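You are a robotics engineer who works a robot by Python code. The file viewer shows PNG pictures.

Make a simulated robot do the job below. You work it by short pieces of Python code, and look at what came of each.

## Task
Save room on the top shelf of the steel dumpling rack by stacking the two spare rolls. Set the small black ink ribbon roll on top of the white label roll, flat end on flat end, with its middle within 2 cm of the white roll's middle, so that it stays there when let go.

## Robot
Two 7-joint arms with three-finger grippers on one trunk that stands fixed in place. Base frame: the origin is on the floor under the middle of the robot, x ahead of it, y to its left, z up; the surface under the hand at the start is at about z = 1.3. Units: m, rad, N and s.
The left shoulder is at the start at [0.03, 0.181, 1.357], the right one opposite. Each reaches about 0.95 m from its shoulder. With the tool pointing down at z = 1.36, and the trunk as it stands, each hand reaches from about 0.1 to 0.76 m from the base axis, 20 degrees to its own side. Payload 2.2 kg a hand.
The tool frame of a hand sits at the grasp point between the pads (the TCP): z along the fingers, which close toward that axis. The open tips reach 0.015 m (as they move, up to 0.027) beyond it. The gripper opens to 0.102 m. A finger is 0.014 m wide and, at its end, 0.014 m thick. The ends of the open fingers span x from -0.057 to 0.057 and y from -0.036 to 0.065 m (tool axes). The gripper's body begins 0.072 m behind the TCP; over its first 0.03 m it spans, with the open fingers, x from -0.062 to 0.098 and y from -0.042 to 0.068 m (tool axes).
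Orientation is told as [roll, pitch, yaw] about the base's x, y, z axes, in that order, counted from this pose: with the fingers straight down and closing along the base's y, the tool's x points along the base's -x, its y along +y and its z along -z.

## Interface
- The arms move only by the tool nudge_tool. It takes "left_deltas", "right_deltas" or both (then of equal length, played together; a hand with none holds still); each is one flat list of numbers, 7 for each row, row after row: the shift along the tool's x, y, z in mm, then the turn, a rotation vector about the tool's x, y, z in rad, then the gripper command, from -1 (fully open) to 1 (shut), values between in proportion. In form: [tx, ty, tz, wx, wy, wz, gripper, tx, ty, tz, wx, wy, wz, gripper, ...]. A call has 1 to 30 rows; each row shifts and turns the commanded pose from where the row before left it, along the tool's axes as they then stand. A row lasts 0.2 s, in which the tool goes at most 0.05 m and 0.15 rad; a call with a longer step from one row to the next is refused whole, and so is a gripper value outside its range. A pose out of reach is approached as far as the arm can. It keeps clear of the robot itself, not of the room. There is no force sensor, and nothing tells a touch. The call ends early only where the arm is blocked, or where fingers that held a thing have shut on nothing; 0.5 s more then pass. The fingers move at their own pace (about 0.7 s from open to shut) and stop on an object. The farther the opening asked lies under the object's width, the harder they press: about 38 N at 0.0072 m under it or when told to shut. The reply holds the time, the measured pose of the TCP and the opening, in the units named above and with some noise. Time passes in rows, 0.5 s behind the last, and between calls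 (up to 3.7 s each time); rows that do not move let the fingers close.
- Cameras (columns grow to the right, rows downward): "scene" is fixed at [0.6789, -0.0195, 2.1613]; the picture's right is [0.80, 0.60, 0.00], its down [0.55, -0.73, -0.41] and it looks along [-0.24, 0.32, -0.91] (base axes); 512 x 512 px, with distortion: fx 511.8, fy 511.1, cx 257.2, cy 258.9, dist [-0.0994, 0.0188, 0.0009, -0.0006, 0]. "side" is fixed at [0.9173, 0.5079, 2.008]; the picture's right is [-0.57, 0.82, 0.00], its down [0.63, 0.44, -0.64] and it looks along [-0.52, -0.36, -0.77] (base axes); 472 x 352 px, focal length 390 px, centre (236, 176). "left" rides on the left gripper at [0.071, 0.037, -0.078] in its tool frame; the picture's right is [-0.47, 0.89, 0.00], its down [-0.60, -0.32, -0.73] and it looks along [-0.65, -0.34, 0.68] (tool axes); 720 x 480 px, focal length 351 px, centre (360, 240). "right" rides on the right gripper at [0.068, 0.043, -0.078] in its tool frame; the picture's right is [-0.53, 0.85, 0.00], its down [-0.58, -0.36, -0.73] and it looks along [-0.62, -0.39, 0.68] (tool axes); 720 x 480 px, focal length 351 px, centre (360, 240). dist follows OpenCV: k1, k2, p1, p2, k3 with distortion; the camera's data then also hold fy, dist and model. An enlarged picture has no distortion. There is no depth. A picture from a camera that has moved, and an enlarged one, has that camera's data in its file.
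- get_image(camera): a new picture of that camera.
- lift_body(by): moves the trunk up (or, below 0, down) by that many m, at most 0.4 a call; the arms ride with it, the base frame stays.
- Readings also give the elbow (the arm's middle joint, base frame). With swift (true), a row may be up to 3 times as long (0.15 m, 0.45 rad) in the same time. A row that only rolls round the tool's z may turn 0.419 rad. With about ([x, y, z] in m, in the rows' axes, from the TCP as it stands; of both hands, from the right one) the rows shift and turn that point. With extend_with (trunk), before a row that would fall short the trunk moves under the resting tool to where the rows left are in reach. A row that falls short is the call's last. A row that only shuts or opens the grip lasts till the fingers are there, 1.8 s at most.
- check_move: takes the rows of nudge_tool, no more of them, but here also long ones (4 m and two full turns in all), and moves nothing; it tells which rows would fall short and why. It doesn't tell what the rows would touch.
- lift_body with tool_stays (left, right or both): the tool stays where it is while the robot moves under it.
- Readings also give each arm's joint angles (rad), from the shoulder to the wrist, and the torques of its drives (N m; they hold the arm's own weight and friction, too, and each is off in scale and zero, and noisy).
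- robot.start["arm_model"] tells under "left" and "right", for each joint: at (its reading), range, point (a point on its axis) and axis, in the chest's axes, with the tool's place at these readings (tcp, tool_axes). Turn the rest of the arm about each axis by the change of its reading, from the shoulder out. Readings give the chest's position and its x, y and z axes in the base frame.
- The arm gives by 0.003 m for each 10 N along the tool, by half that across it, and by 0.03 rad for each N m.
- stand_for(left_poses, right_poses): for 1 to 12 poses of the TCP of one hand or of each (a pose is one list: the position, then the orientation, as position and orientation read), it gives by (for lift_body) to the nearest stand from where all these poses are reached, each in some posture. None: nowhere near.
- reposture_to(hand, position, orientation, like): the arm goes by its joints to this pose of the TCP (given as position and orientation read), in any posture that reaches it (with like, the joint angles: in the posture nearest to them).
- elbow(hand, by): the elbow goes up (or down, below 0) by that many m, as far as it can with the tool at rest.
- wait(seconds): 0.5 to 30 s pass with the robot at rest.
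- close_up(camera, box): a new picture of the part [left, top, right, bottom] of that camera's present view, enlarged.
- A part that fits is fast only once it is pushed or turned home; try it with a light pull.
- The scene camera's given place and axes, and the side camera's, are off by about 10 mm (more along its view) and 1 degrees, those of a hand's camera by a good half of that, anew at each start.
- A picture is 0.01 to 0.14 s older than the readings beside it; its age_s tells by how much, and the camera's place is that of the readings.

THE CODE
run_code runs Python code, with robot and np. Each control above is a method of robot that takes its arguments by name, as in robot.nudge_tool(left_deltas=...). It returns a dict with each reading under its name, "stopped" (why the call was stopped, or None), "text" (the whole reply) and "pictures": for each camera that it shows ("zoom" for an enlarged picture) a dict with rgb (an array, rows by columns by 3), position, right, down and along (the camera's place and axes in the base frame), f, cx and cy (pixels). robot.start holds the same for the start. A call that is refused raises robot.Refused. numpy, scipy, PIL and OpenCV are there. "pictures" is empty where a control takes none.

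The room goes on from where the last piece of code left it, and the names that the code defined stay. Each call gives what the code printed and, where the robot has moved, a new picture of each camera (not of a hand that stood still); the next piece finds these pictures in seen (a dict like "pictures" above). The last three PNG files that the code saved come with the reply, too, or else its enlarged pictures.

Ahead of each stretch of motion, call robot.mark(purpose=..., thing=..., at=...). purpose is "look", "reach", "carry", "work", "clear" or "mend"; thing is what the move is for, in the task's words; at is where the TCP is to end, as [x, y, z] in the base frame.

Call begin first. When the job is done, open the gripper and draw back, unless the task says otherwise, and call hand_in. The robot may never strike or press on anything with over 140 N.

Request:
begin()

```text
The code runs in /workdir/runs/start0.
clock: 0.0
left_position: [0.4675, 0.4392, 1.5271]
left_orientation: [-0.002, 0.001, -0.001]
left_opening: 0.1002
left_joint angles: [0.232, 0.272, -0.133, 1.23, -0.342, 1.679, -0.286]
left_joint torques: [-5.8, -15.69, -12.63, -7.59, -0.24, 0.03, 0.14]
left_elbow: [0.1421, 0.3295, 1.6868]
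right_position: [0.4901, -0.0787, 1.6043]
right_orientation: [-0.001, 0.002, 0.001]
right_opening: 0.0998
right_joint angles: [-0.518, 0.428, -0.023, 1.019, -0.318, 1.878, 0.445]
right_joint torques: [-4.4, -20.84, -11.61, -6.37, -0.03, 0.04, -0.23]
right_elbow: [0.1915, -0.2035, 1.6972]
trunk travel left (down, up): [-0.441, 0.099]
chest position: [0.0039, 0.0017, 1.355]
chest axes: [[1.0, 0.0, -0.0028], [0.0, 1.0, -0.0011], [0.0028, 0.0011, 1.0]]
at 0 s; pictures: scene, right, left, side
```

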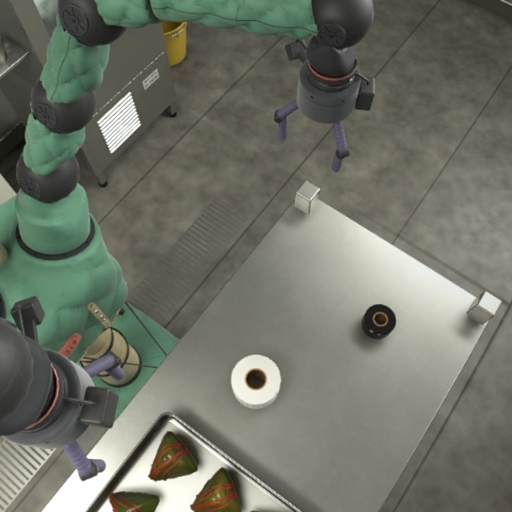

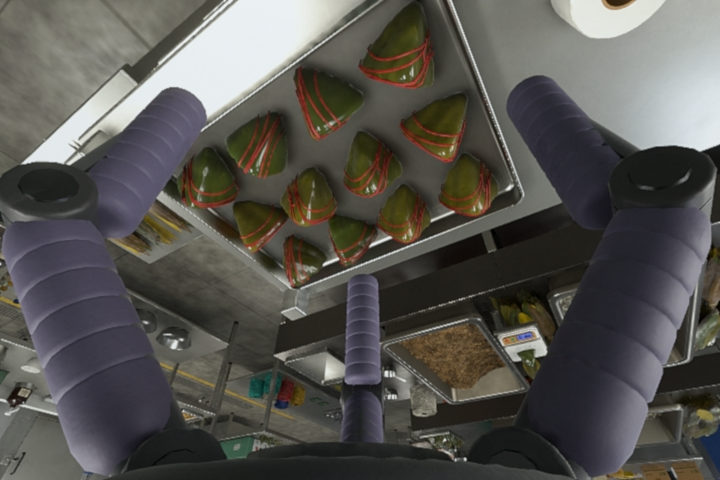

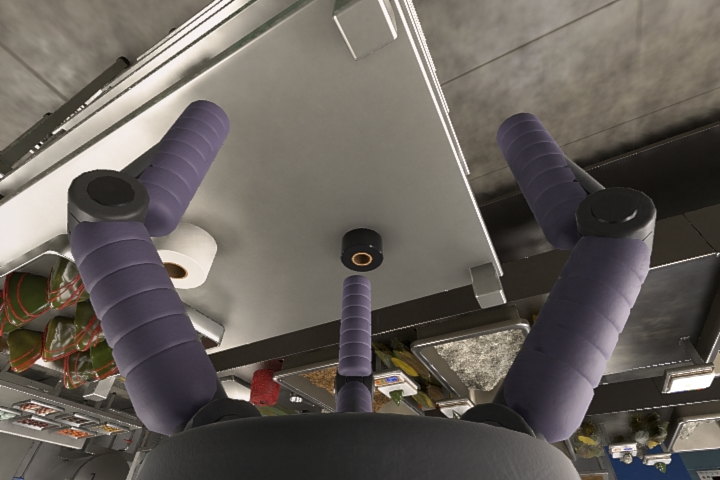

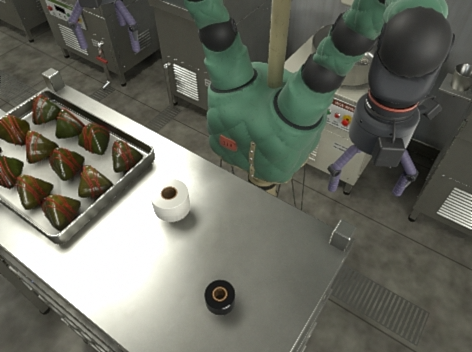

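```python
from PIL import Image
import cv2
S=robot.start
print(S.keys())
for k,p in S['pictures'].items():
    print(k,{a:b for a,b in p.items() if a!='rgb'})
Z={}
Z['sb']=robot.close_up(camera='scene',box=[339,281,419,361])['pictures']['zoom']
Z['sw']=robot.close_up(camera='scene',box=[216,341,296,421])['pictures']['zoom']
Z['db']=robot.close_up(camera='side',box=[185,262,255,332])['pictures']['zoom']
for k,p in Z.items():
    print(k,p['rgb'].shape,{a:b for a,b in p.items() if a!='rgb'})
print(S['arm_model'])
```

```text
dict_keys(['stopped', 'text', 'clock', 'left_position', 'left_orientation', 'left_opening', 'left_joint angles', 'left_joint torques', 'left_elbow', 'right_position', 'right_orientation', 'right_opening', 'right_joint angles', 'right_joint torques', 'right_elbow', 'trunk travel left (down, up)', 'chest position', 'chest axes', 'pictures', 'arm_model'])
scene {'position': array([ 0.6789, -0.0195,  2.1613]), 'right': array([0.8011, 0.5985, 0.    ]), 'down': array([ 0.5472, -0.7324, -0.4051]), 'along': array([-0.2425,  0.3246, -0.9143]), 'f': 511.8, 'cx': 257.2, 'cy': 258.9, 'fy': 511.1, 'dist': array([-0.0994,  0.0188,  0.0009, -0.0006,  0.    ]), 'model': 'radial', 'age_s': 0.036}
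right {'position': array([ 0.4215, -0.0339,  1.6863]), 'right': array([ 0.5348,  0.845 , -0.0027]), 'down': array([ 0.5782, -0.3637,  0.7303]), 'along': array([ 0.6161, -0.3921, -0.6831]), 'f': 351.3, 'cx': 360.0, 'cy': 240.0, 'age_s': 0.053}
left {'position': array([0.3955, 0.4769, 1.6067]), 'right': array([ 0.4649,  0.8854, -0.0014]), 'down': array([ 0.6035, -0.3157,  0.7322]), 'along': array([ 0.6479, -0.3412, -0.681 ]), 'f': 351.3, 'cx': 360.0, 'cy': 240.0, 'age_s': 0.031}
side {'position': array([0.9173, 0.5079, 2.008 ]), 'right': array([-0.5679,  0.8231,  0.    ]), 'down': array([ 0.6345,  0.4378, -0.637 ]), 'along': array([-0.5243, -0.3618, -0.7709]), 'f': 390.5, 'cx': 236.0, 'cy': 176.0, 'age_s': 0.073}
sb (512, 512, 3) {'position': array([ 0.6789, -0.0195,  2.1613]), 'right': array([0.8011, 0.5985, 0.    ]), 'down': array([ 0.5472, -0.7324, -0.4051]), 'along': array([-0.2425,  0.3246, -0.9143]), 'f': 3190.9, 'cx': -511.5, 'cy': -136.1, 'age_s': 0.036}
sw (512, 512, 3) {'position': array([ 0.6789, -0.0195,  2.1613]), 'right': array([0.8011, 0.5985, 0.    ]), 'down': array([ 0.5472, -0.7324, -0.4051]), 'along': array([-0.2425,  0.3246, -0.9143]), 'f': 3214.5, 'cx': 263.2, 'cy': -517.5, 'age_s': 0.036}
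db (352, 472, 3) {'position': array([0.9173, 0.5079, 2.008 ]), 'right': array([-0.5679,  0.8231,  0.    ]), 'down': array([ 0.6345,  0.4378, -0.637 ]), 'along': array([-0.5243, -0.3618, -0.7709]), 'f': 1963.5, 'cx': 316.5, 'cy': -432.5, 'age_s': 0.073}
{'left': {'at': [0.23283, 0.27175, -0.1323, 1.23011, -0.34191, 1.67953, -0.28658], 'range': [[-2.25147, 2.25147], [-1.46608, 2.05949], [-0.45379, 1.65806], [0.03491, 2.56563], [-2.86234, 2.86234], [-2.00713, 2.00713], [-3.00197, 3.00197]], 'point': [[0.0267, 0.1225, -0.1558], [0.0262, 0.1798, 0.0016], [0.0747, 0.2523, 0.1672], [0.1362, 0.3277, 0.3316], [0.2341, 0.3698, 0.3797], [0.4581, 0.4358, 0.4063], [0.4584, 0.4359, 0.3363]], 'axis': [[-0.0026, 0.3419, 0.9398], [-0.2298, 0.9144, -0.3333], [-0.2298, 0.9144, -0.3333], [-0.2298, 0.9144, -0.3333], [-0.9531, -0.2807, -0.1131], [-0.2826, 0.9593, -0.0001], [-0.0045, -0.0012, 1.0]], 'slides': [False, False, False, False, False, False, False], 'tcp': [0.4591, 0.4361, 0.1778], 'tool_axes': [[-1.0, 0.0001, -0.0045], [0.0, 1.0, 0.0012], [0.0045, 0.0012, -1.0]]}, 'right': {'at': [-0.51854, 0.42795, -0.02304, 1.01997, -0.31852, 1.87885, 0.44576], 'range': [[-2.25147, 2.25147], [-1.46608, 2.05949], [-0.45379, 1.65806], [0.03491, 2.56563], [-2.86234, 2.86234], [-2.00713, 2.00713], [-3.00197, 3.00197]], 'point': [[0.0267, -0.1251, -0.1561], [0.0262, -0.1827, 0.0012], [0.0932, -0.2052, 0.1746], [0.1872, -0.2086, 0.3409], [0.2772, -0.1787, 0.4093], [0.4789, -0.0823, 0.4816], [0.4793, -0.0822, 0.4116]], 'axis': [[0.0026, 0.3439, -0.939], [-0.4965, 0.8156, 0.2973], [-0.4965, 0.8156, 0.2973], [-0.4965, 0.8156, 0.2973], [0.8585, 0.4104, 0.3076], [-0.4312, 0.9023, -0.0006], [0.0045, 0.0015, -1.0]], 'slides': [False, False, False, False, False, False, False], 'tcp': [0.48, -0.082, 0.2531], 'tool_axes':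 [[-1.0, 0.0, -0.0045], [0.0, 1.0, 0.0015], [0.0045, 0.0015, -1.0]]}}
at 0 s; pictures: 002_zoom.png, 003_zoom.png, 004_zoom.png
```

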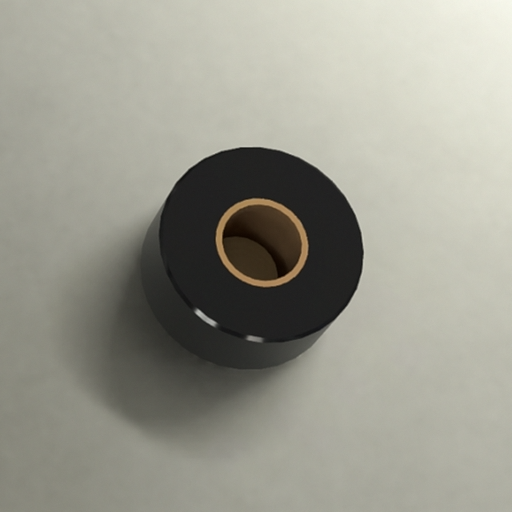

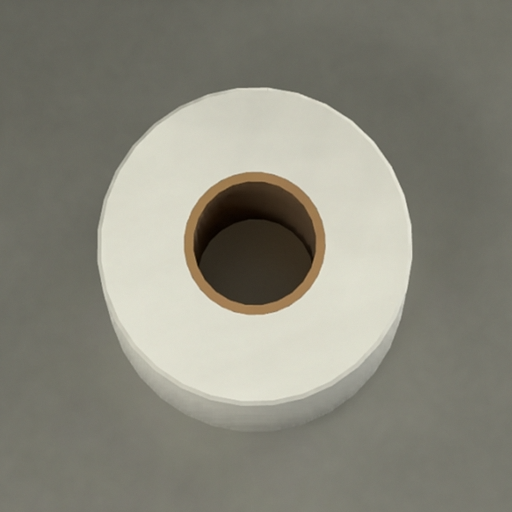

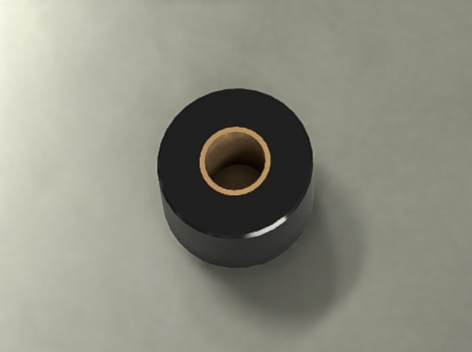

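```python
Z['dw']=robot.close_up(camera='side',box=[137,165,207,235])['pictures']['zoom']
Z['lb']=robot.close_up(camera='left',box=[312,200,412,300])['pictures']['zoom']
Z['lw']=robot.close_up(camera='left',box=[135,205,235,305])['pictures']['zoom']
for k in ['dw','lb','lw']:
    p=Z[k];print(k,p['rgb'].shape,{a:b for a,b in p.items() if a!='rgb'})
```

```text
dw (352, 472, 3) {'position': array([0.9173, 0.5079, 2.008 ]), 'right': array([-0.5679,  0.8231,  0.    ]), 'down': array([ 0.6345,  0.4378, -0.637 ]), 'along': array([-0.5243, -0.3618, -0.7709]), 'f': 1963.5, 'cx': 557.8, 'cy': 55.3, 'age_s': 0.073}
lb (480, 720, 3) {'position': array([0.3955, 0.4769, 1.6067]), 'right': array([ 0.4649,  0.8854, -0.0014]), 'down': array([ 0.6035, -0.3157,  0.7322]), 'along': array([ 0.6479, -0.3412, -0.681 ]), 'f': 1686.4, 'cx': 350.4, 'cy': 192.0, 'age_s': 0.031}
lw (480, 720, 3) {'position': array([0.3955, 0.4769, 1.6067]), 'right': array([ 0.4649,  0.8854, -0.0014]), 'down': array([ 0.6035, -0.3157,  0.7322]), 'along': array([ 0.6479, -0.3412, -0.681 ]), 'f': 1686.4, 'cx': 1200.0, 'cy': 168.0, 'age_s': 0.031}
at 0 s; pictures: 005_zoom.png, 006_zoom.png, 007_zoom.png
```

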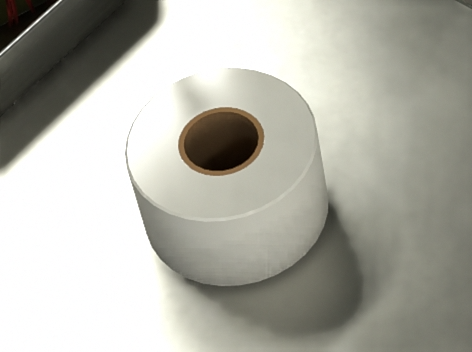

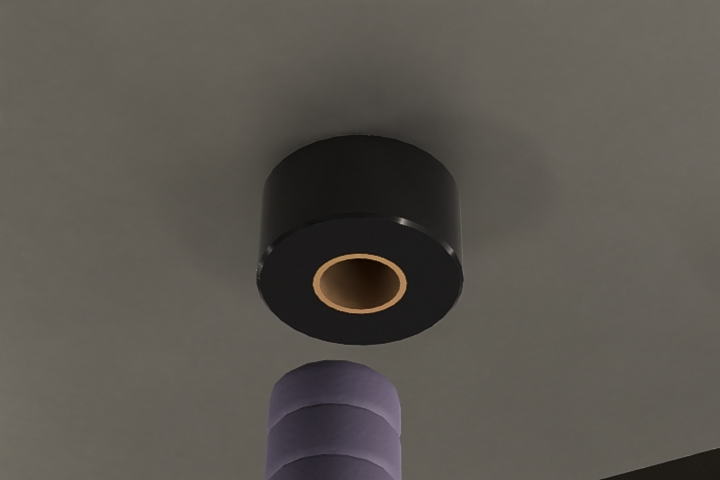

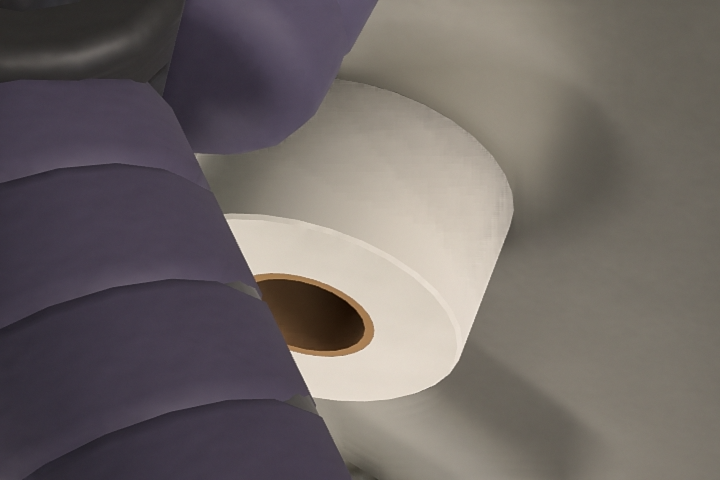

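```python
def ray(p,u,v):
    d=p['along']+p['right']*(u-p['cx'])/p['f']+p['down']*(v-p['cy'])/p['f']
    return p['position'],d/np.linalg.norm(d)
def proj(p,X):
    d=np.asarray(X)-p['position']
    return np.stack([p['cx']+p['f']*(d@p['right'])/(d@p['along']),p['cy']+p['f']*(d@p['down'])/(d@p['along'])],-1)
def tri(rs,w=None):
    A=np.zeros((3,3));b=np.zeros(3)
    for i,(o,d) in enumerate(rs):
        M=(np.eye(3)-np.outer(d,d))*(1 if w is None else w[i]);A+=M;b+=M@o
    X=np.linalg.solve(A,b)
    return X,[np.round(1000*np.linalg.norm(np.cross(X-o,d)),1) for o,d in rs]
def atz(p,u,v,z):
    o,d=ray(p,u,v);return o+d*(z-o[2])/d[2]
rb=[ray(Z['sb'],262,242.5),ray(Z['db'],235,161),ray(Z['lb'],360,283.5)]
rw=[ray(Z['sw'],254.5,243.5),ray(Z['dw'],221,141.5),ray(Z['lw'],302,314.5)]
print(tri(rb,[1,1,6]),tri(rw,[1,1,6]))
for i,j in [(0,1),(0,2),(1,2)]:
    print(i,j,tri([rb[i],rb[j]]),tri([rw[i],rw[j]]))
B=tri(rb,[1,1,6])[0];W=tri(rw,[1,1,6])[0]
for k,px,X in [('sb',203,B),('db',156,B),('lb',207,B),('sw',314,W),('dw',191,W)]:
    p=Z[k];print(k,px*((X-p['position'])@p['along'])/p['f'])
Z['rw']=robot.close_up(camera='right',box=[540,0,690,100])['pictures']['zoom']
```

```text
(array([0.69746412, 0.31971607, 1.32231206]), [np.float64(6.5), np.float64(0.5), np.float64(1.0)]) (array([0.59107333, 0.10876899, 1.33844987]), [np.float64(8.7), np.float64(8.3), np.float64(2.7)])
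0 1 (array([0.69393603, 0.31781327, 1.31269434]), [np.float64(0.4), np.float64(0.4)]) (array([0.58432786, 0.10268411, 1.33943359]), [np.float64(1.0), np.float64(1.0)])
0 2 (array([0.69584656, 0.31767625, 1.32143665]), [np.float64(3.8), np.float64(3.8)]) (array([0.58959752, 0.10533538, 1.33605825]), [np.float64(5.4), np.float64(5.4)])
1 2 (array([0.69769929, 0.32056734, 1.32309201]), [np.float64(0.1), np.float64(0.1)]) (array([0.58896959, 0.11071346, 1.34346336]), [np.float64(5.0), np.float64(5.0)])
sb 0.05551943525370048
db 0.05656374354186579
lb 0.05436964785930067
sw 0.07963711591812327
dw 0.0808943542274473
at 0 s; pictures: 008_zoom.png
```

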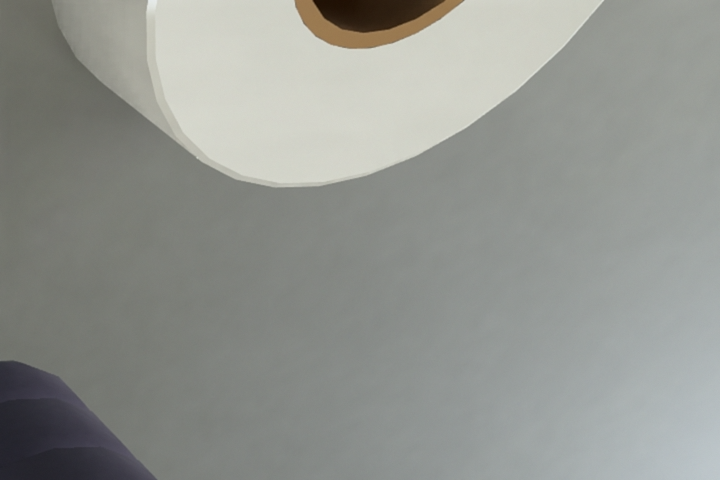

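```python
from scipy.optimize import brentq, least_squares
from scipy.spatial.transform import Rotation as Rot
th=np.linspace(0,2*np.pi,361)
def circ(c,r): return np.asarray(c)+r*np.stack([np.cos(th),np.sin(th),0*th],-1)
for k,uv,z,r,vb,mx in [('sb',(262,242.5),1.322,.0277,369,1),('db',(235,161),1.322,.028,267.5,1),('lb',(360,283.5),1.322,.0272,135,0),('sw',(254.5,243.5),1.339,.04,432,1),('dw',(221,141.5),1.339,.04,286,1),('lw',(302,314.5),1.339,.04,78,0)]:
    p=Z[k];c=atz(p,*uv,z)
    f=lambda h:(proj(p,circ(c-[0,0,h],r))[:,1].max() if mx else proj(p,circ(c-[0,0,h],r))[:,1].min())-vb
    q=proj(p,circ(c,r))
    print(k,c.round(4),round(brentq(f,0,.15),4),q.min(0).round(1),q.max(0).round(1))
for yaw in [0,-0.5,0.5]:
    print(yaw,robot.stand_for(left_poses=[[0.697,0.32,1.40,0,0,yaw],[0.697,0.32,1.315,0,0,yaw],[0.59,0.108,1.36,0,0,yaw],[0.59,0.108,1.46,0,0,yaw]])['text'])
Z['sl']=robot.close_up(camera='scene',box=[260,50,390,180])['pictures']['zoom']
Z['dl']=robot.close_up(camera='side',box=[310,95,440,205])['pictures']['zoom']
Z['sr']=robot.close_up(camera='scene',box=[0,290,200,490])['pictures']['zoom']
```

```text
sb [0.6934 0.3143 1.322 ] 0.0289 [160.2 146. ] [363.9 341.1]
db [0.6973 0.3202 1.322 ] 0.0295 [157.6  88.4] [312.1 237.3]
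lb [0.6989 0.3201 1.322 ] 0.0281 [256.7 214.3] [463.6 347.1]
sw [0.5852 0.1023 1.339 ] 0.0478 [96.6 86.8] [412.5 406. ]
dw [0.5831 0.1028 1.339 ] 0.0509 [126.2  68.8] [315.  218.7]
lw [0.5921 0.1122 1.339 ] 0.0461 [130.7 211.8] [465.  404.5]
0 by: None
-0.5 by: None
0.5 by: None
at 0 s; pictures: scene, side, 012_zoom.png, 013_zoom.png, 014_zoom.png
```

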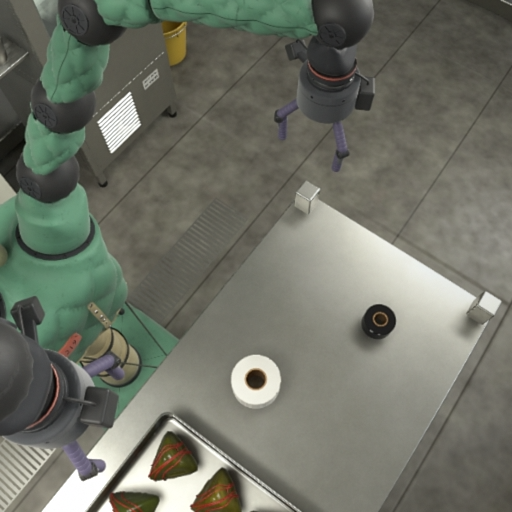

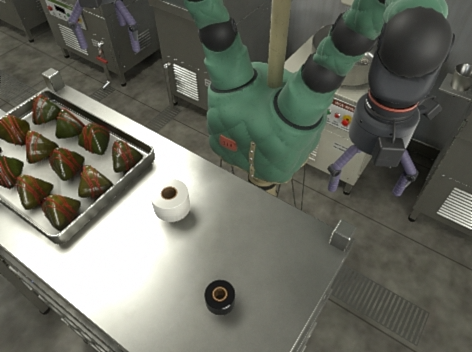

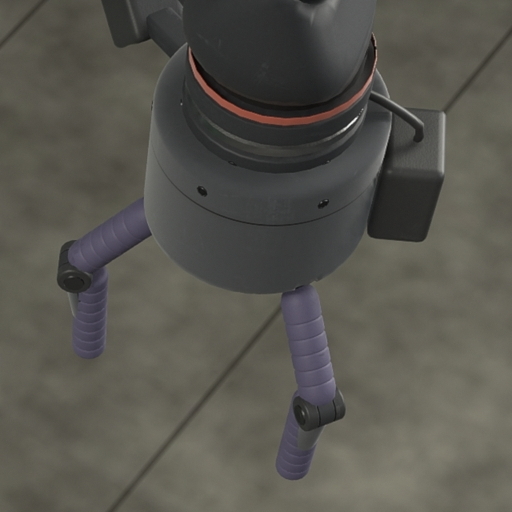

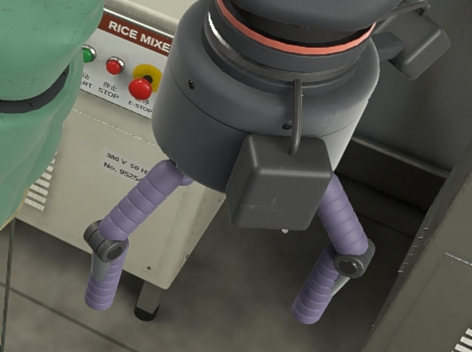

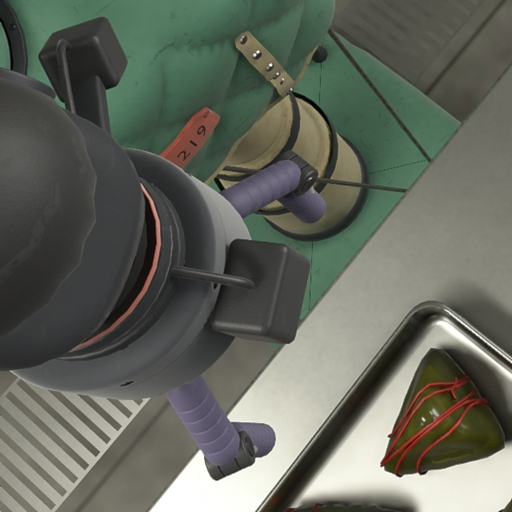

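```python
R0=np.diag([-1.,1,-1])
def Rof(o): return Rot.from_euler('xyz',o).as_matrix()@R0
def oof(R): return Rot.from_matrix(R@R0.T).as_euler('xyz')
def rows(p0,Ra,way):
    out=[];p=np.array(p0,float);R=Ra
    for q,Rq,g in way:
        out+=list(1000*R.T@(np.array(q)-p))+list(Rot.from_matrix(R.T@Rq).as_rotvec())+[g]
        p=np.array(q,float);R=Rq
    return [float(x) for x in out]
P0=np.array(S['left_position']);Ra=Rof(S['left_orientation'])
for q in [[0.697,0.32,1.40],[0.697,0.32,1.36],[0.697,0.32,1.315],[0.68,0.33,1.40],[0.66,0.33,1.42],[0.59,0.108,1.36],[0.59,0.108,1.46]]:
    print(q,robot.stand_for(left_poses=[q+[0,0,0]])['text'],'|',robot.check_move(left_deltas=rows(P0,Ra,[(q,R0,-1)]))['text'])
```

```text
[0.697, 0.32, 1.4] by: None | left hand would fall short: row 1 (row 1: the arm is stretched; short by 0.005 m and 0.0 rad; the last pose is in reach with the trunk moved by 0.05 m; with extend_with the robot looks for a place from which the rows are in reach)
[0.697, 0.32, 1.36] by: None | every row is in reach
[0.697, 0.32, 1.315] by: None | every row is in reach
[0.68, 0.33, 1.4] by: None | every row is in reach
[0.66, 0.33, 1.42] by: None | every row is in reach
[0.59, 0.108, 1.36] by: 0.0 | every row is in reach
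[0.59, 0.108, 1.46] by: 0.0 | every row is in reach
at 0 s; pictures: scene, side
```

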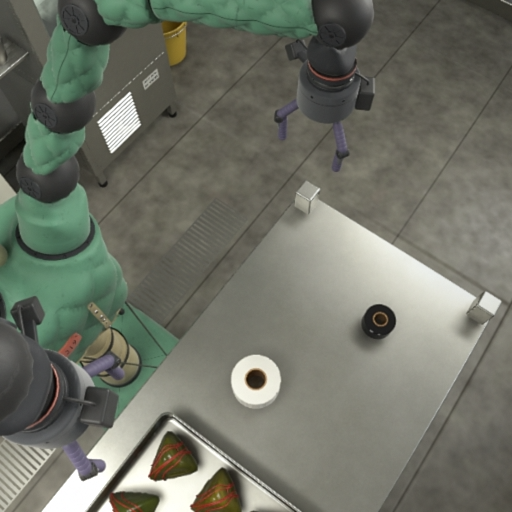

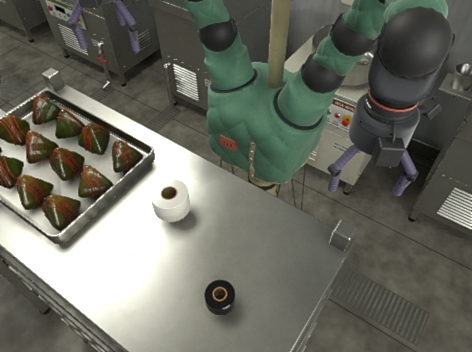

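```python
print(robot.check_move(left_deltas=rows(P0,Ra,[([0.707,0.325,1.32],R0,-1)]))['text'])
def ease(n): 
    t=np.arange(1,n+1)/n; return 0.5-0.5*np.cos(np.pi*t)
PRE=np.array([0.683,0.326,1.378])
way=[(P0+(PRE-P0)*s,R0,-1) for s in ease(10)]
d=rows(P0,Ra,way)
c=robot.check_move(left_deltas=d)['text'];print(c)
if c.startswith('every'):
    robot.mark(purpose='reach',thing='black ink ribbon roll',at=[0.697,0.32,1.323])
    r1=robot.nudge_tool(left_deltas=d);print(r1['text'])
```

```text
every row is in reach
every row is in reach
clock: 3.4
left_position: [0.6842, 0.325, 1.382]
left_orientation: [0.001, -0.002, 0.0]
left_opening: 0.1002
left_joint angles: [0.07, 0.911, -0.115, 0.674, -0.353, 1.637, -0.101]
left_joint torques: [-9.79, -25.07, -15.53, -6.94, -0.24, -0.07, 0.16]
left_elbow: [0.3377, 0.276, 1.5551]
right_position: [0.4885, -0.0784, 1.6047]
right_orientation: [-0.003, 0.002, 0.001]
right_opening: 0.0998
right_joint angles: [-0.52, 0.426, -0.023, 1.021, -0.319, 1.88, 0.447]
right_joint torques: [-4.2, -20.39, -11.43, -6.16, -0.1, 0.02, -0.29]
right_elbow: [0.1903, -0.206, 1.6946]
left joints allow a turn about the tool's z of: [2.793, -3.142]
trunk travel left (down, up): [-0.441, 0.099]
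chest position: [0.0063, 0.0011, 1.3554]
chest axes: [[1.0, 0.0, -0.0035], [0.0, 1.0, -0.0007], [0.0035, 0.0007, 1.0]]
at 3 s; pictures: scene, left, side
```

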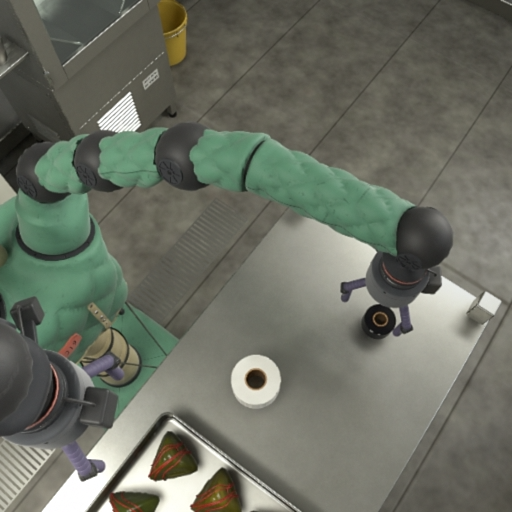

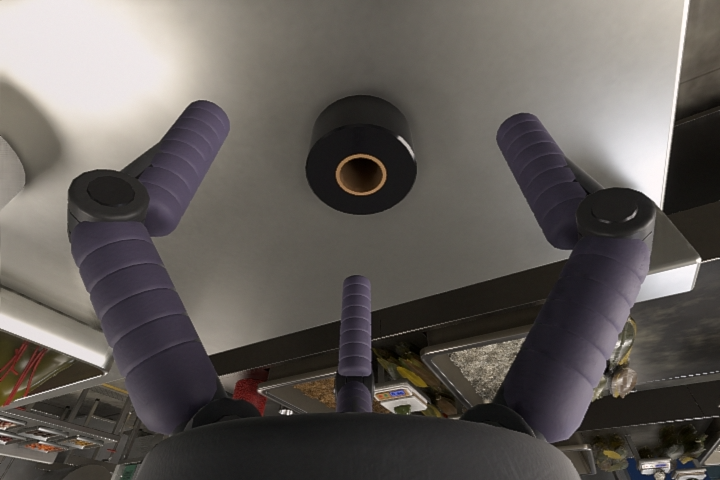

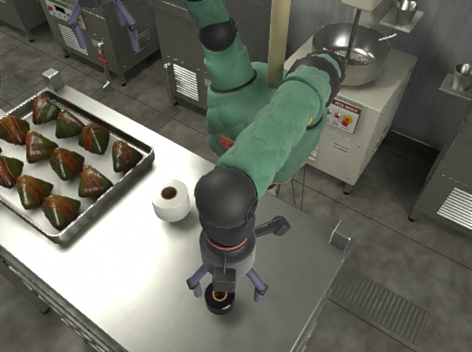

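```python
L1=seen['left']
print({a:b for a,b in L1.items() if a!='rgb'})
rr=robot.close_up(camera='left',box=[291,85,431,225]);Z['lb2']=rr['pictures']['zoom'];print(rr['text'])
Z['s2']=robot.close_up(camera='scene',box=[330,260,430,360])['pictures']['zoom']
Z['d2']=robot.close_up(camera='side',box=[178,250,278,325])['pictures']['zoom']
P1=np.array(r1['left_position']);R1=Rof(r1['left_orientation'])
tips=np.array([[0.0502,-0.029,0.015],[0,0.058,0.015],[-0.0502,-0.029,0.015]])
for p in (L1,Z['s2'],Z['d2']): print(proj(p,P1+tips@R1.T).round(1))
for p in (Z['sl'],Z['dl']): print(proj(p,P0+tips@Ra.T).round(1))
```

```text
{'position': array([0.6109, 0.3626, 1.4594]), 'right': array([4.638e-01, 8.860e-01, 7.000e-04]), 'down': array([ 0.605 , -0.3173,  0.7303]), 'along': array([ 0.6472, -0.3382, -0.6832]), 'f': 351.3, 'cx': 360.0, 'cy': 240.0, 'age_s': 0.035}
3.43 times; it has an f, cx and cy of its own
[[191.4 126.8]
 [536.4 139.8]
 [356.3 300.3]]
[[101.  198.3]
 [368.   86.1]
 [367.1 376.3]]
[[239.   -1.1]
 [355.4 222.6]
 [ 79.6 201.1]]
[[108.6 337.6]
 [326.1 261.1]
 [313.7 460.7]]
[[165.4 177.9]
 [286.5 311.2]
 [ 83.  298.1]]
at 3 s; pictures: 035_zoom.png, 036_zoom.png, 037_zoom.png
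```

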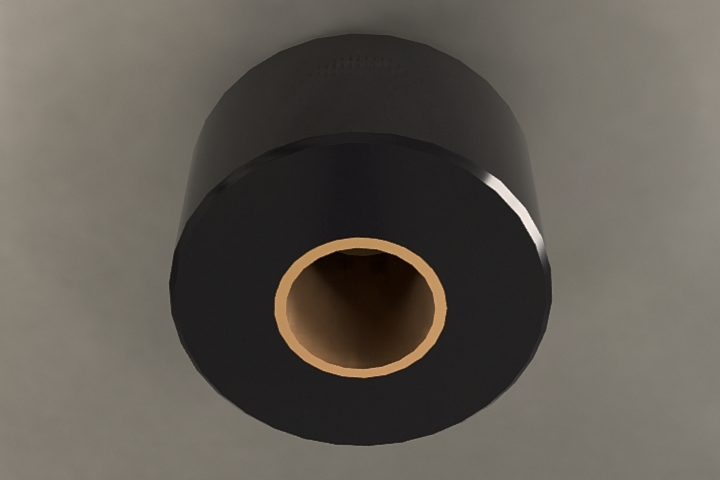

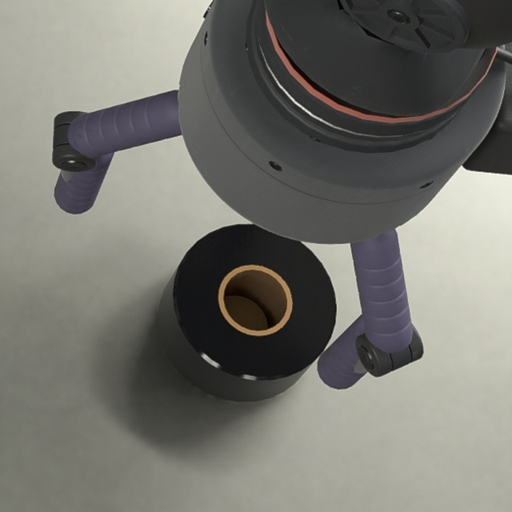

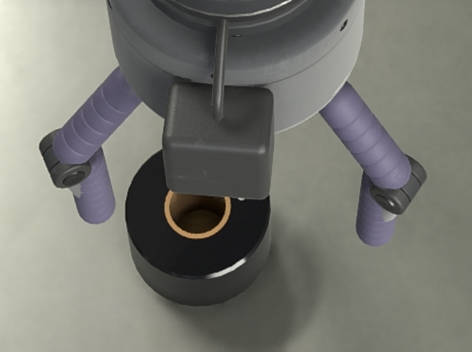

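```python
Z['t0']=robot.close_up(camera='left',box=[140,80,290,180])['pictures']['zoom']
Z['t1']=robot.close_up(camera='left',box=[450,90,600,190])['pictures']['zoom']
Z['t2']=robot.close_up(camera='left',box=[282,250,432,350])['pictures']['zoom']
```

```text
at 3 s; pictures: 038_zoom.png, 039_zoom.png, 040_zoom.png
```

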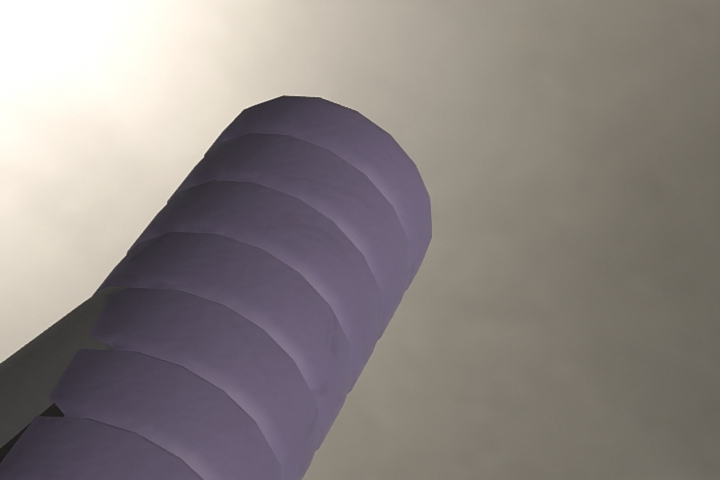

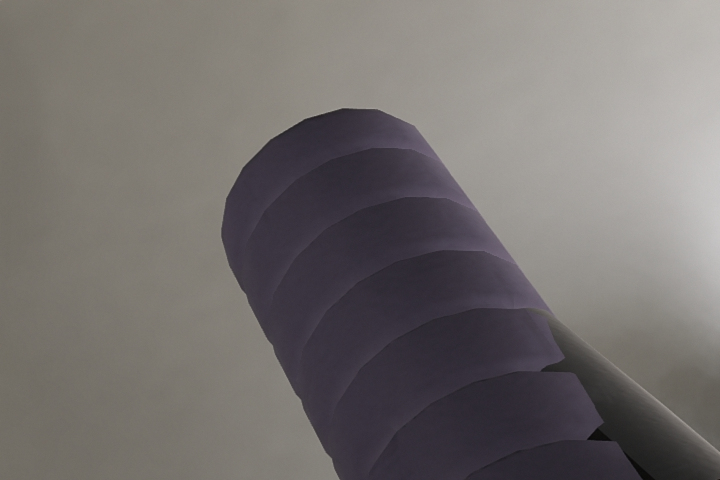

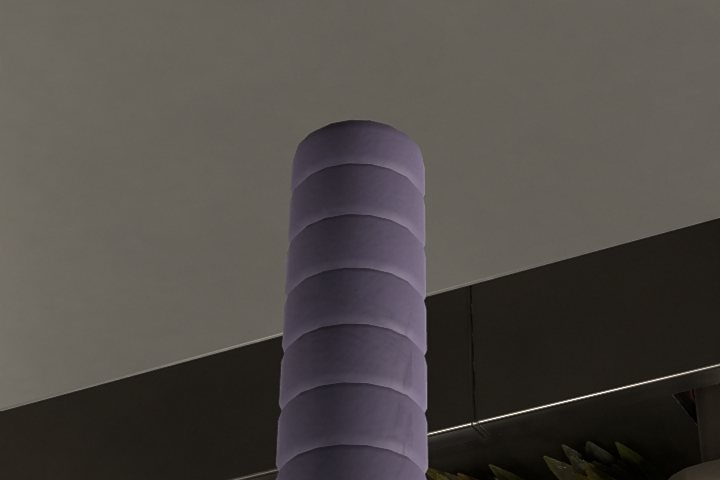

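```python
def adj(p,c):
    M=np.stack([p['right'],p['down'],p['along']],1)
    M2=M@Rot.from_rotvec(c[3:]).as_matrix()
    q=dict(p);q['position']=p['position']+M@c[:3];q['right'],q['down'],q['along']=M2.T;return q
cam={'s':0,'d':1,'l':2,'t':2}
tipobs=[('sl',0,0,(88,346)),('sl',0,2,(292,467)),('dl',0,1,(305,314)),('dl',0,2,(98,301)),('s2',1,0,(74,196)),('s2',1,2,(339,371)),('d2',1,1,(374,233)),('d2',1,2,(96,209)),('t0',1,0,(328,190)),('t1',1,1,(326,200)),('t2',1,2,(358,160))]
# core ring bounding boxes: umin,vmin,umax,vmax
core=[('sb',0,(216,198,308.5,287)),('db',0,(199.5,126.5,271,195.5)),('lb',0,(313,253.5,407,314)),('lb2',0,(275,237.5,447,378)),('sw',1,(184,172,325.5,315)),('dw',1,(178,107,264,176)),('lw',1,(np.nan,273,374,356.5))]
outer=[('sb',0,(160,147,364,342),369),('db',0,(157.5,88.5,313.5,239),267.5),('lb',0,(256.5,212,464,345),135),('lb2',0,(169.5,131.5,552,446),33.5),('sw',1,(97.5,87.5,412.5,405.5),432),('dw',1,(125.5,68,317,221),286),('lw',1,(np.nan,213,463,401.5),78)]
poses=[(P0,Ra),(P1,R1)]
def unpack(x): return x[:18].reshape(3,6),x[18:24].reshape(2,3),x[24:26],x[26:28],x[28],x[29],x[30]
def res(x):
    C,X,rc,ro,zt,tr,tz=unpack(x);r=[]
    for i in range(3):
        s=1 if i<2 else .55
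        r+=list(C[i]/(s*np.array([.006,.006,.012,.011,.011,.011])))
    r+=[(tr-.057)/.001,(tz-.014)/.001]
    T=np.array([[.866*tr,-.5*tr,tz],[0,tr,tz],[-.866*tr,-.5*tr,tz]])
    for k,pi,ti,uv in tipobs:
        P,R=poses[pi];r+=list((proj(adj(Z[k],C[cam[k[0]]]),P+R@T[ti])-uv)/(10 if k[0]=='t' else 4))
    for k,o,bb in core:
        q=proj(adj(Z[k],C[cam[k[0]]]),circ(X[o],rc[o]));r+=list(np.nan_to_num(np.r_[q.min(0),q.max(0)]-bb)/4)
    for k,o,bb,vb in outer:
        p=adj(Z[k],C[cam[k[0]]]);q=proj(p,circ(X[o]-[0,0,.0007],ro[o]));r+=list(np.nan_to_num(np.r_[q.min(0),q.max(0)]-bb)/4)
        q=proj(p,circ([X[o][0],X[o][1],zt+.0007],ro[o]))[:,1];r.append(((q.min() if k[0]=='l' else q.max())-vb)/4)
    return np.array(r)
x0=np.r_[np.zeros(18),B,W,.0125,.018,.0275,.04,1.293,.057,.014]
f=least_squares(res,x0,x_scale=.01);sd=np.sqrt(np.diag(np.linalg.inv(f.jac.T@f.jac)))
np.set_printoptions(precision=4,suppress=True)
for a,b in zip(unpack(f.x),unpack(sd)):print(a,'+-',b)
print(f.fun.round(1))
```

```text
[[ 0.0018 -0.0007 -0.0088  0.0009  0.0062  0.0059]
 [-0.0032 -0.0028  0.0072 -0.0031 -0.0048 -0.0013]
 [ 0.0013  0.0058 -0.012  -0.0041 -0.0088 -0.0022]] +- [[0.0044 0.0047 0.0037 0.0056 0.0053 0.0034]
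 [0.0042 0.0042 0.003  0.0058 0.0057 0.0043]
 [0.0005 0.0009 0.0014 0.0024 0.002  0.0039]]
[[0.7011 0.3159 1.3296]
 [0.5912 0.1039 1.3489]] +- [[0.0006 0.0005 0.0015]
 [0.0009 0.0012 0.0018]]
[0.0126 0.0179] +- [0.0003 0.0004]
[0.0277 0.04  ] +- [0.0003 0.0004]
1.2999644286340766 +- 0.001821161068682917
0.05791022292793957 +- 0.0004636924689263194
0.014653709162735925 +- 0.0009654855023842584
[ 0.3 -0.1 -0.7  0.1  0.6  0.5 -0.5 -0.5  0.6 -0.3 -0.4 -0.1  0.4  1.8
 -1.8 -0.7 -1.5 -0.4  0.9  0.7  0.1 -0.2 -0.2 -0.2  0.2 -0.   0.3 -0.2
  0.5  0.4  0.   0.1 -0.2 -0.7 -0.3 -0.4  0.2  0.1  0.1 -0.1  0.1  0.2
  0.   0.1 -0.1 -0.1  0.1  0.3 -0.1  0.   0.  -0.1 -0.2 -0.3 -0.2 -0.2
  0.2 -0.  -0.  -0.1  0.  -0.   0.1  0.2  0.1  0.2  0.  -0.  -0.1 -0.
  0.   0.  -0.2 -0.1 -0.  -0.   0.1 -0.1 -0.   0.1  0.1  0.2 -0.3 -0.1
 -0.1 -0.1  0.2  0.3  0.4 -0.1 -0.2 -0.2  0.1  0.1 -0.  -0.1  0.1  0.2
  0.3 -0.   0.   0.3 -0.4 -0.1  0.2]
at 3 s; pictures: none, as the robot has not moved
```

```python
C,X,rc,ro,zt,_,_=unpack(f.x);B,W=X.copy()
cur=np.array([0.6832,0.3255,1.3808]);G=np.array([0.7008,0.316,1.3305])
sxy=[.2,.6,.9,1,1];sz=[.1,.36,.68,.91,1];gs=[-1,-1,-.8,-.6,-.5]
way=[(cur+(G-cur)*np.array([a,a,b]),R0,g) for a,b,g in zip(sxy,sz,gs)]+[(G,R0,-.5),(G,R0,0.12)]
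d=rows(cur,R0,way)
c=robot.check_move(left_deltas=d)['text'];print(c)
if c.startswith('every'):
    robot.mark(purpose='reach',thing='black ink ribbon roll',at=[float(v) for v in G])
    r2=robot.nudge_tool(left_deltas=d);print(r2['text'])
```

```text
every row is in reach
clock: 5.7
left_position: [0.6999, 0.3151, 1.3301]
left_orientation: [0.006, 0.0, -0.002]
left_opening: 0.052
left_joint angles: [0.08, 0.951, -0.073, 0.686, -0.354, 1.543, -0.075]
left_joint torques: [-9.72, -25.32, -16.86, -7.77, -0.17, -0.04, 0.1]
left_elbow: [0.3505, 0.2702, 1.5334]
right_position: [0.4887, -0.0785, 1.6046]
right_orientation: [-0.003, 0.002, 0.001]
right_opening: 0.0998
right_joint angles: [-0.52, 0.426, -0.023, 1.021, -0.319, 1.88, 0.447]
right_joint torques: [-4.48, -20.4, -11.35, -6.37, -0.05, 0.04, -0.22]
right_elbow: [0.1903, -0.206, 1.6946]
left joints allow a turn about the tool's z of: [2.793, -2.967]
trunk travel left (down, up): [-0.441, 0.099]
chest position: [0.0064, 0.001, 1.3554]
chest axes: [[1.0, 0.0, -0.0036], [0.0, 1.0, -0.0007], [0.0036, 0.0007, 1.0]]
at 6 s; pictures: scene, left, side
```

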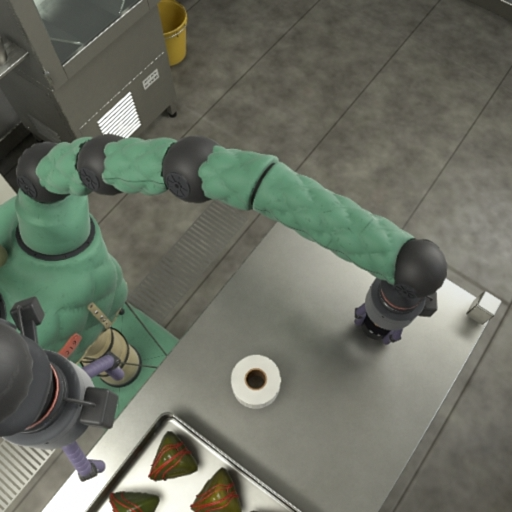

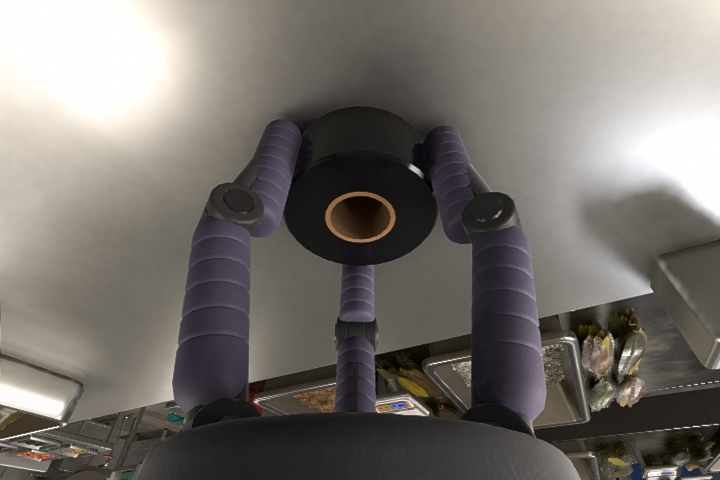

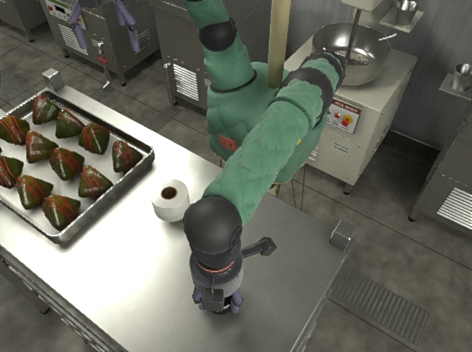

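```python
L2=seen['left']
cur=np.array([0.7002,0.3154,1.3302]);H=np.array([W[0],W[1],1.402])
sxy=[0,.02,.09,.21,.37,.55,.72,.86,.95,.99,1]
zs=[1.338,1.358,1.383,1.403,1.415,1.420,1.420,1.417,1.412,1.406,1.402]
way=[(np.r_[(cur+(H-cur)*a)[:2],z],R0,0.12) for a,z in zip(sxy,zs)]
d=rows(cur,R0,way)
c=robot.check_move(left_deltas=d)['text'];print(c)
if c.startswith('every'):
    robot.mark(purpose='carry',thing='black ink ribbon roll',at=[float(W[0]),float(W[1]),1.379])
    r3=robot.nudge_tool(left_deltas=d);print(r3['text'])
    Z['l3']=robot.close_up(camera='left',box=[240,30,480,280])['pictures']['zoom']
    Z['s3']=robot.close_up(camera='scene',box=[206,321,306,421])['pictures']['zoom']
    Z['d3']=robot.close_up(camera='side',box=[117,150,227,235])['pictures']['zoom']
```

```text
every row is in reach
clock: 8.9
left_position: [0.5884, 0.1034, 1.4015]
left_orientation: [0.003, 0.001, 0.0]
left_opening: 0.052
left_joint angles: [-0.293, 0.525, 0.108, 1.21, -0.342, 1.412, 0.368]
left_joint torques: [-7.2, -18.84, -15.48, -8.04, -0.26, 0.02, 0.08]
left_elbow: [0.2552, 0.2184, 1.651]
right_position: [0.4896, -0.0811, 1.6045]
right_orientation: [-0.001, 0.002, 0.001]
right_opening: 0.0998
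right_joint angles: [-0.52, 0.428, -0.023, 1.019, -0.319, 1.881, 0.447]
right_joint torques: [-4.94, -20.45, -11.51, -6.49, -0.01, 0.02, -0.24]
right_elbow: [0.1901, -0.2056, 1.6951]
left joints allow a turn about the tool's z of: [3.316, -2.618]
trunk travel left (down, up): [-0.441, 0.099]
chest position: [0.0043, -0.0007, 1.3546]
chest axes: [[1.0, 0.0, -0.0033], [0.0, 1.0, -0.0001], [0.0033, 0.0001, 1.0]]
at 9 s; pictures: scene, left, side, 046_zoom.png, 047_zoom.png, 048_zoom.png
```

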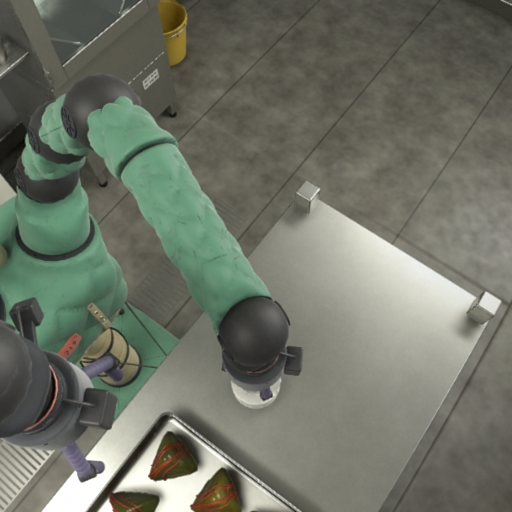

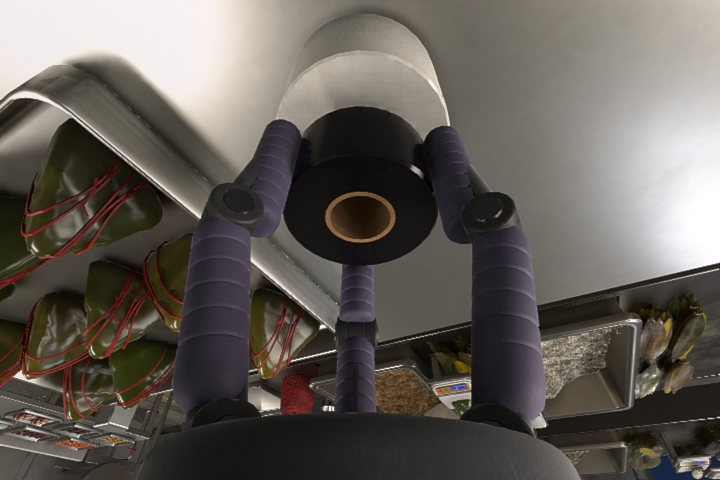

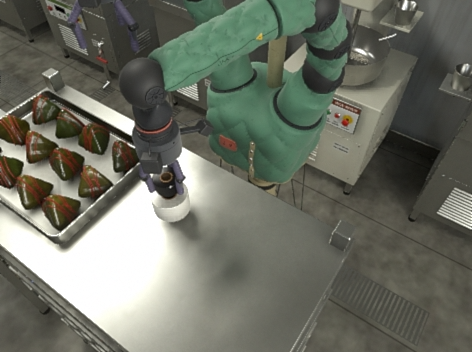

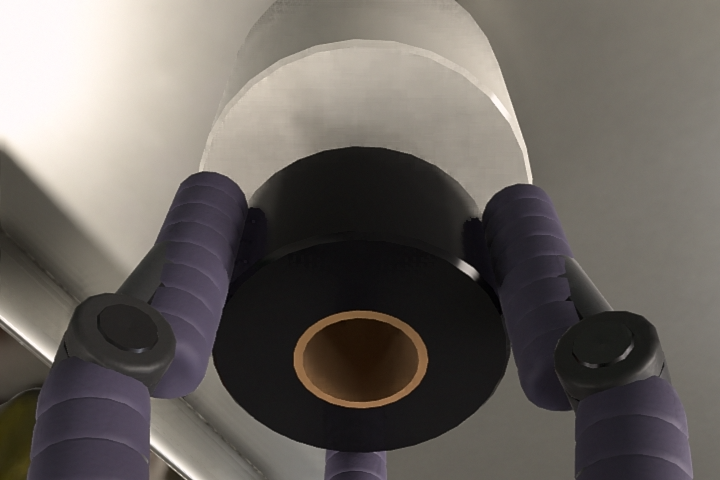

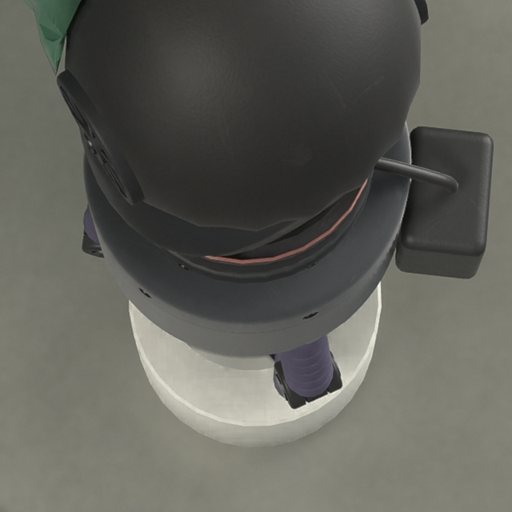

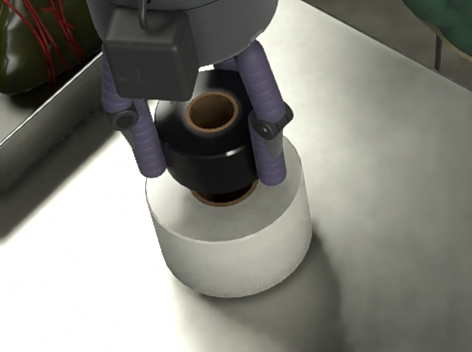

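```python
p=adj(Z['l3'],C[2]);pd=adj(Z['d3'],C[1]);pf=adj(seen['left'],C[2])
def fb(c):
    q=proj(p,circ(c,rc[0]));q2=proj(p,circ(c-[0,0,.0007],ro[0]))
    return np.r_[np.r_[q.min(0),q.max(0)]-[293.5,310.5,428,408],q2[:,0].min()-212,q2[:,0].max()-510.5,q2[:,1].max()-452]
g=least_squares(fb,[.59,.104,1.40],x_scale=.01);b3=g.x;print('black top',b3,g.fun,'side:',atz(pd,211.5,111,b3[2]))
rim=[(201,165),(214,122),(250,80),(300,51),(365,39),(430,52),(480,80),(515,120),(531,170)]
def fw(c):
    r=[1000*(np.linalg.norm((atz(p,u,v,c[2]-.0013)-c)[:2])-ro[1]) for u,v in rim]
    r+=list((proj(adj(Z['dw'],C[1]),c)-[221,141.5])/4)
    return np.array(r)
g=least_squares(fw,W,x_scale=.01);w3=g.x;print('white top',w3,g.fun,W)
print('bottom v',proj(pf,circ([w3[0],w3[1],zt+.001],ro[1]))[:,1].min())
print('gap',b3[2]-(B[2]-zt)-w3[2])
```

```text
black top [0.5899 0.1034 1.4021] [ 0.2822 -0.1491  0.0533 -0.1583 -0.1194 -0.2104  0.359 ] side: [0.5898 0.1042 1.4021]
white top [0.5918 0.1032 1.3498] [-0.1084  0.3289  0.0384 -0.069  -0.0829 -0.3204 -0.0929  0.183  -0.0122
 -0.5002 -0.1948] [0.5912 0.1039 1.3489]
bottom v 13.612396601103285
gap 0.022663684087537828
at 9 s; pictures: none, as the robot has not moved
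```

```python
cur=np.array([0.5896,0.1035,1.4018]);T=cur+[0.0017,0,-0.0233]
way=[(cur+(T-cur)*np.array([a,a,b]),R0,0.12) for a,b in [(.6,.3),(1,.7),(1,.92),(1,1)]]
robot.mark(purpose='carry',thing='black ink ribbon roll',at=[float(v) for v in T])
r4=robot.nudge_tool(left_deltas=rows(cur,R0,way));print(r4['text'])
Z['l4']=robot.close_up(camera='left',box=[240,30,480,280])['pictures']['zoom']
Z['d4']=robot.close_up(camera='side',box=[117,150,227,235])['pictures']['zoom']
```

```text
clock: 10.2
left_position: [0.5932, 0.1047, 1.3801]
left_orientation: [0.003, 0.0, 0.0]
left_opening: 0.052
left_joint angles: [-0.279, 0.531, 0.131, 1.23, -0.347, 1.361, 0.372]
left_joint torques: [-7.51, -18.96, -14.38, -6.87, -0.27, 0.15, 0.15]
left_elbow: [0.2586, 0.2162, 1.6468]
right_position: [0.4892, -0.0812, 1.6046]
right_orientation: [-0.001, 0.002, 0.001]
right_opening: 0.0998
right_joint angles: [-0.52, 0.428, -0.023, 1.021, -0.319, 1.881, 0.447]
right_joint torques: [-4.72, -20.21, -11.72, -6.42, 0.0, -0.03, -0.24]
right_elbow: [0.1901, -0.2056, 1.6951]
left joints allow a turn about the tool's z of: [3.316, -2.618]
trunk travel left (down, up): [-0.441, 0.099]
chest position: [0.004, -0.0008, 1.3546]
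chest axes: [[1.0, 0.0, -0.0031], [0.0, 1.0, 0.0], [0.0031, 0.0, 1.0]]
at 10 s; pictures: scene, left, side, 051_zoom.png, 052_zoom.png
```

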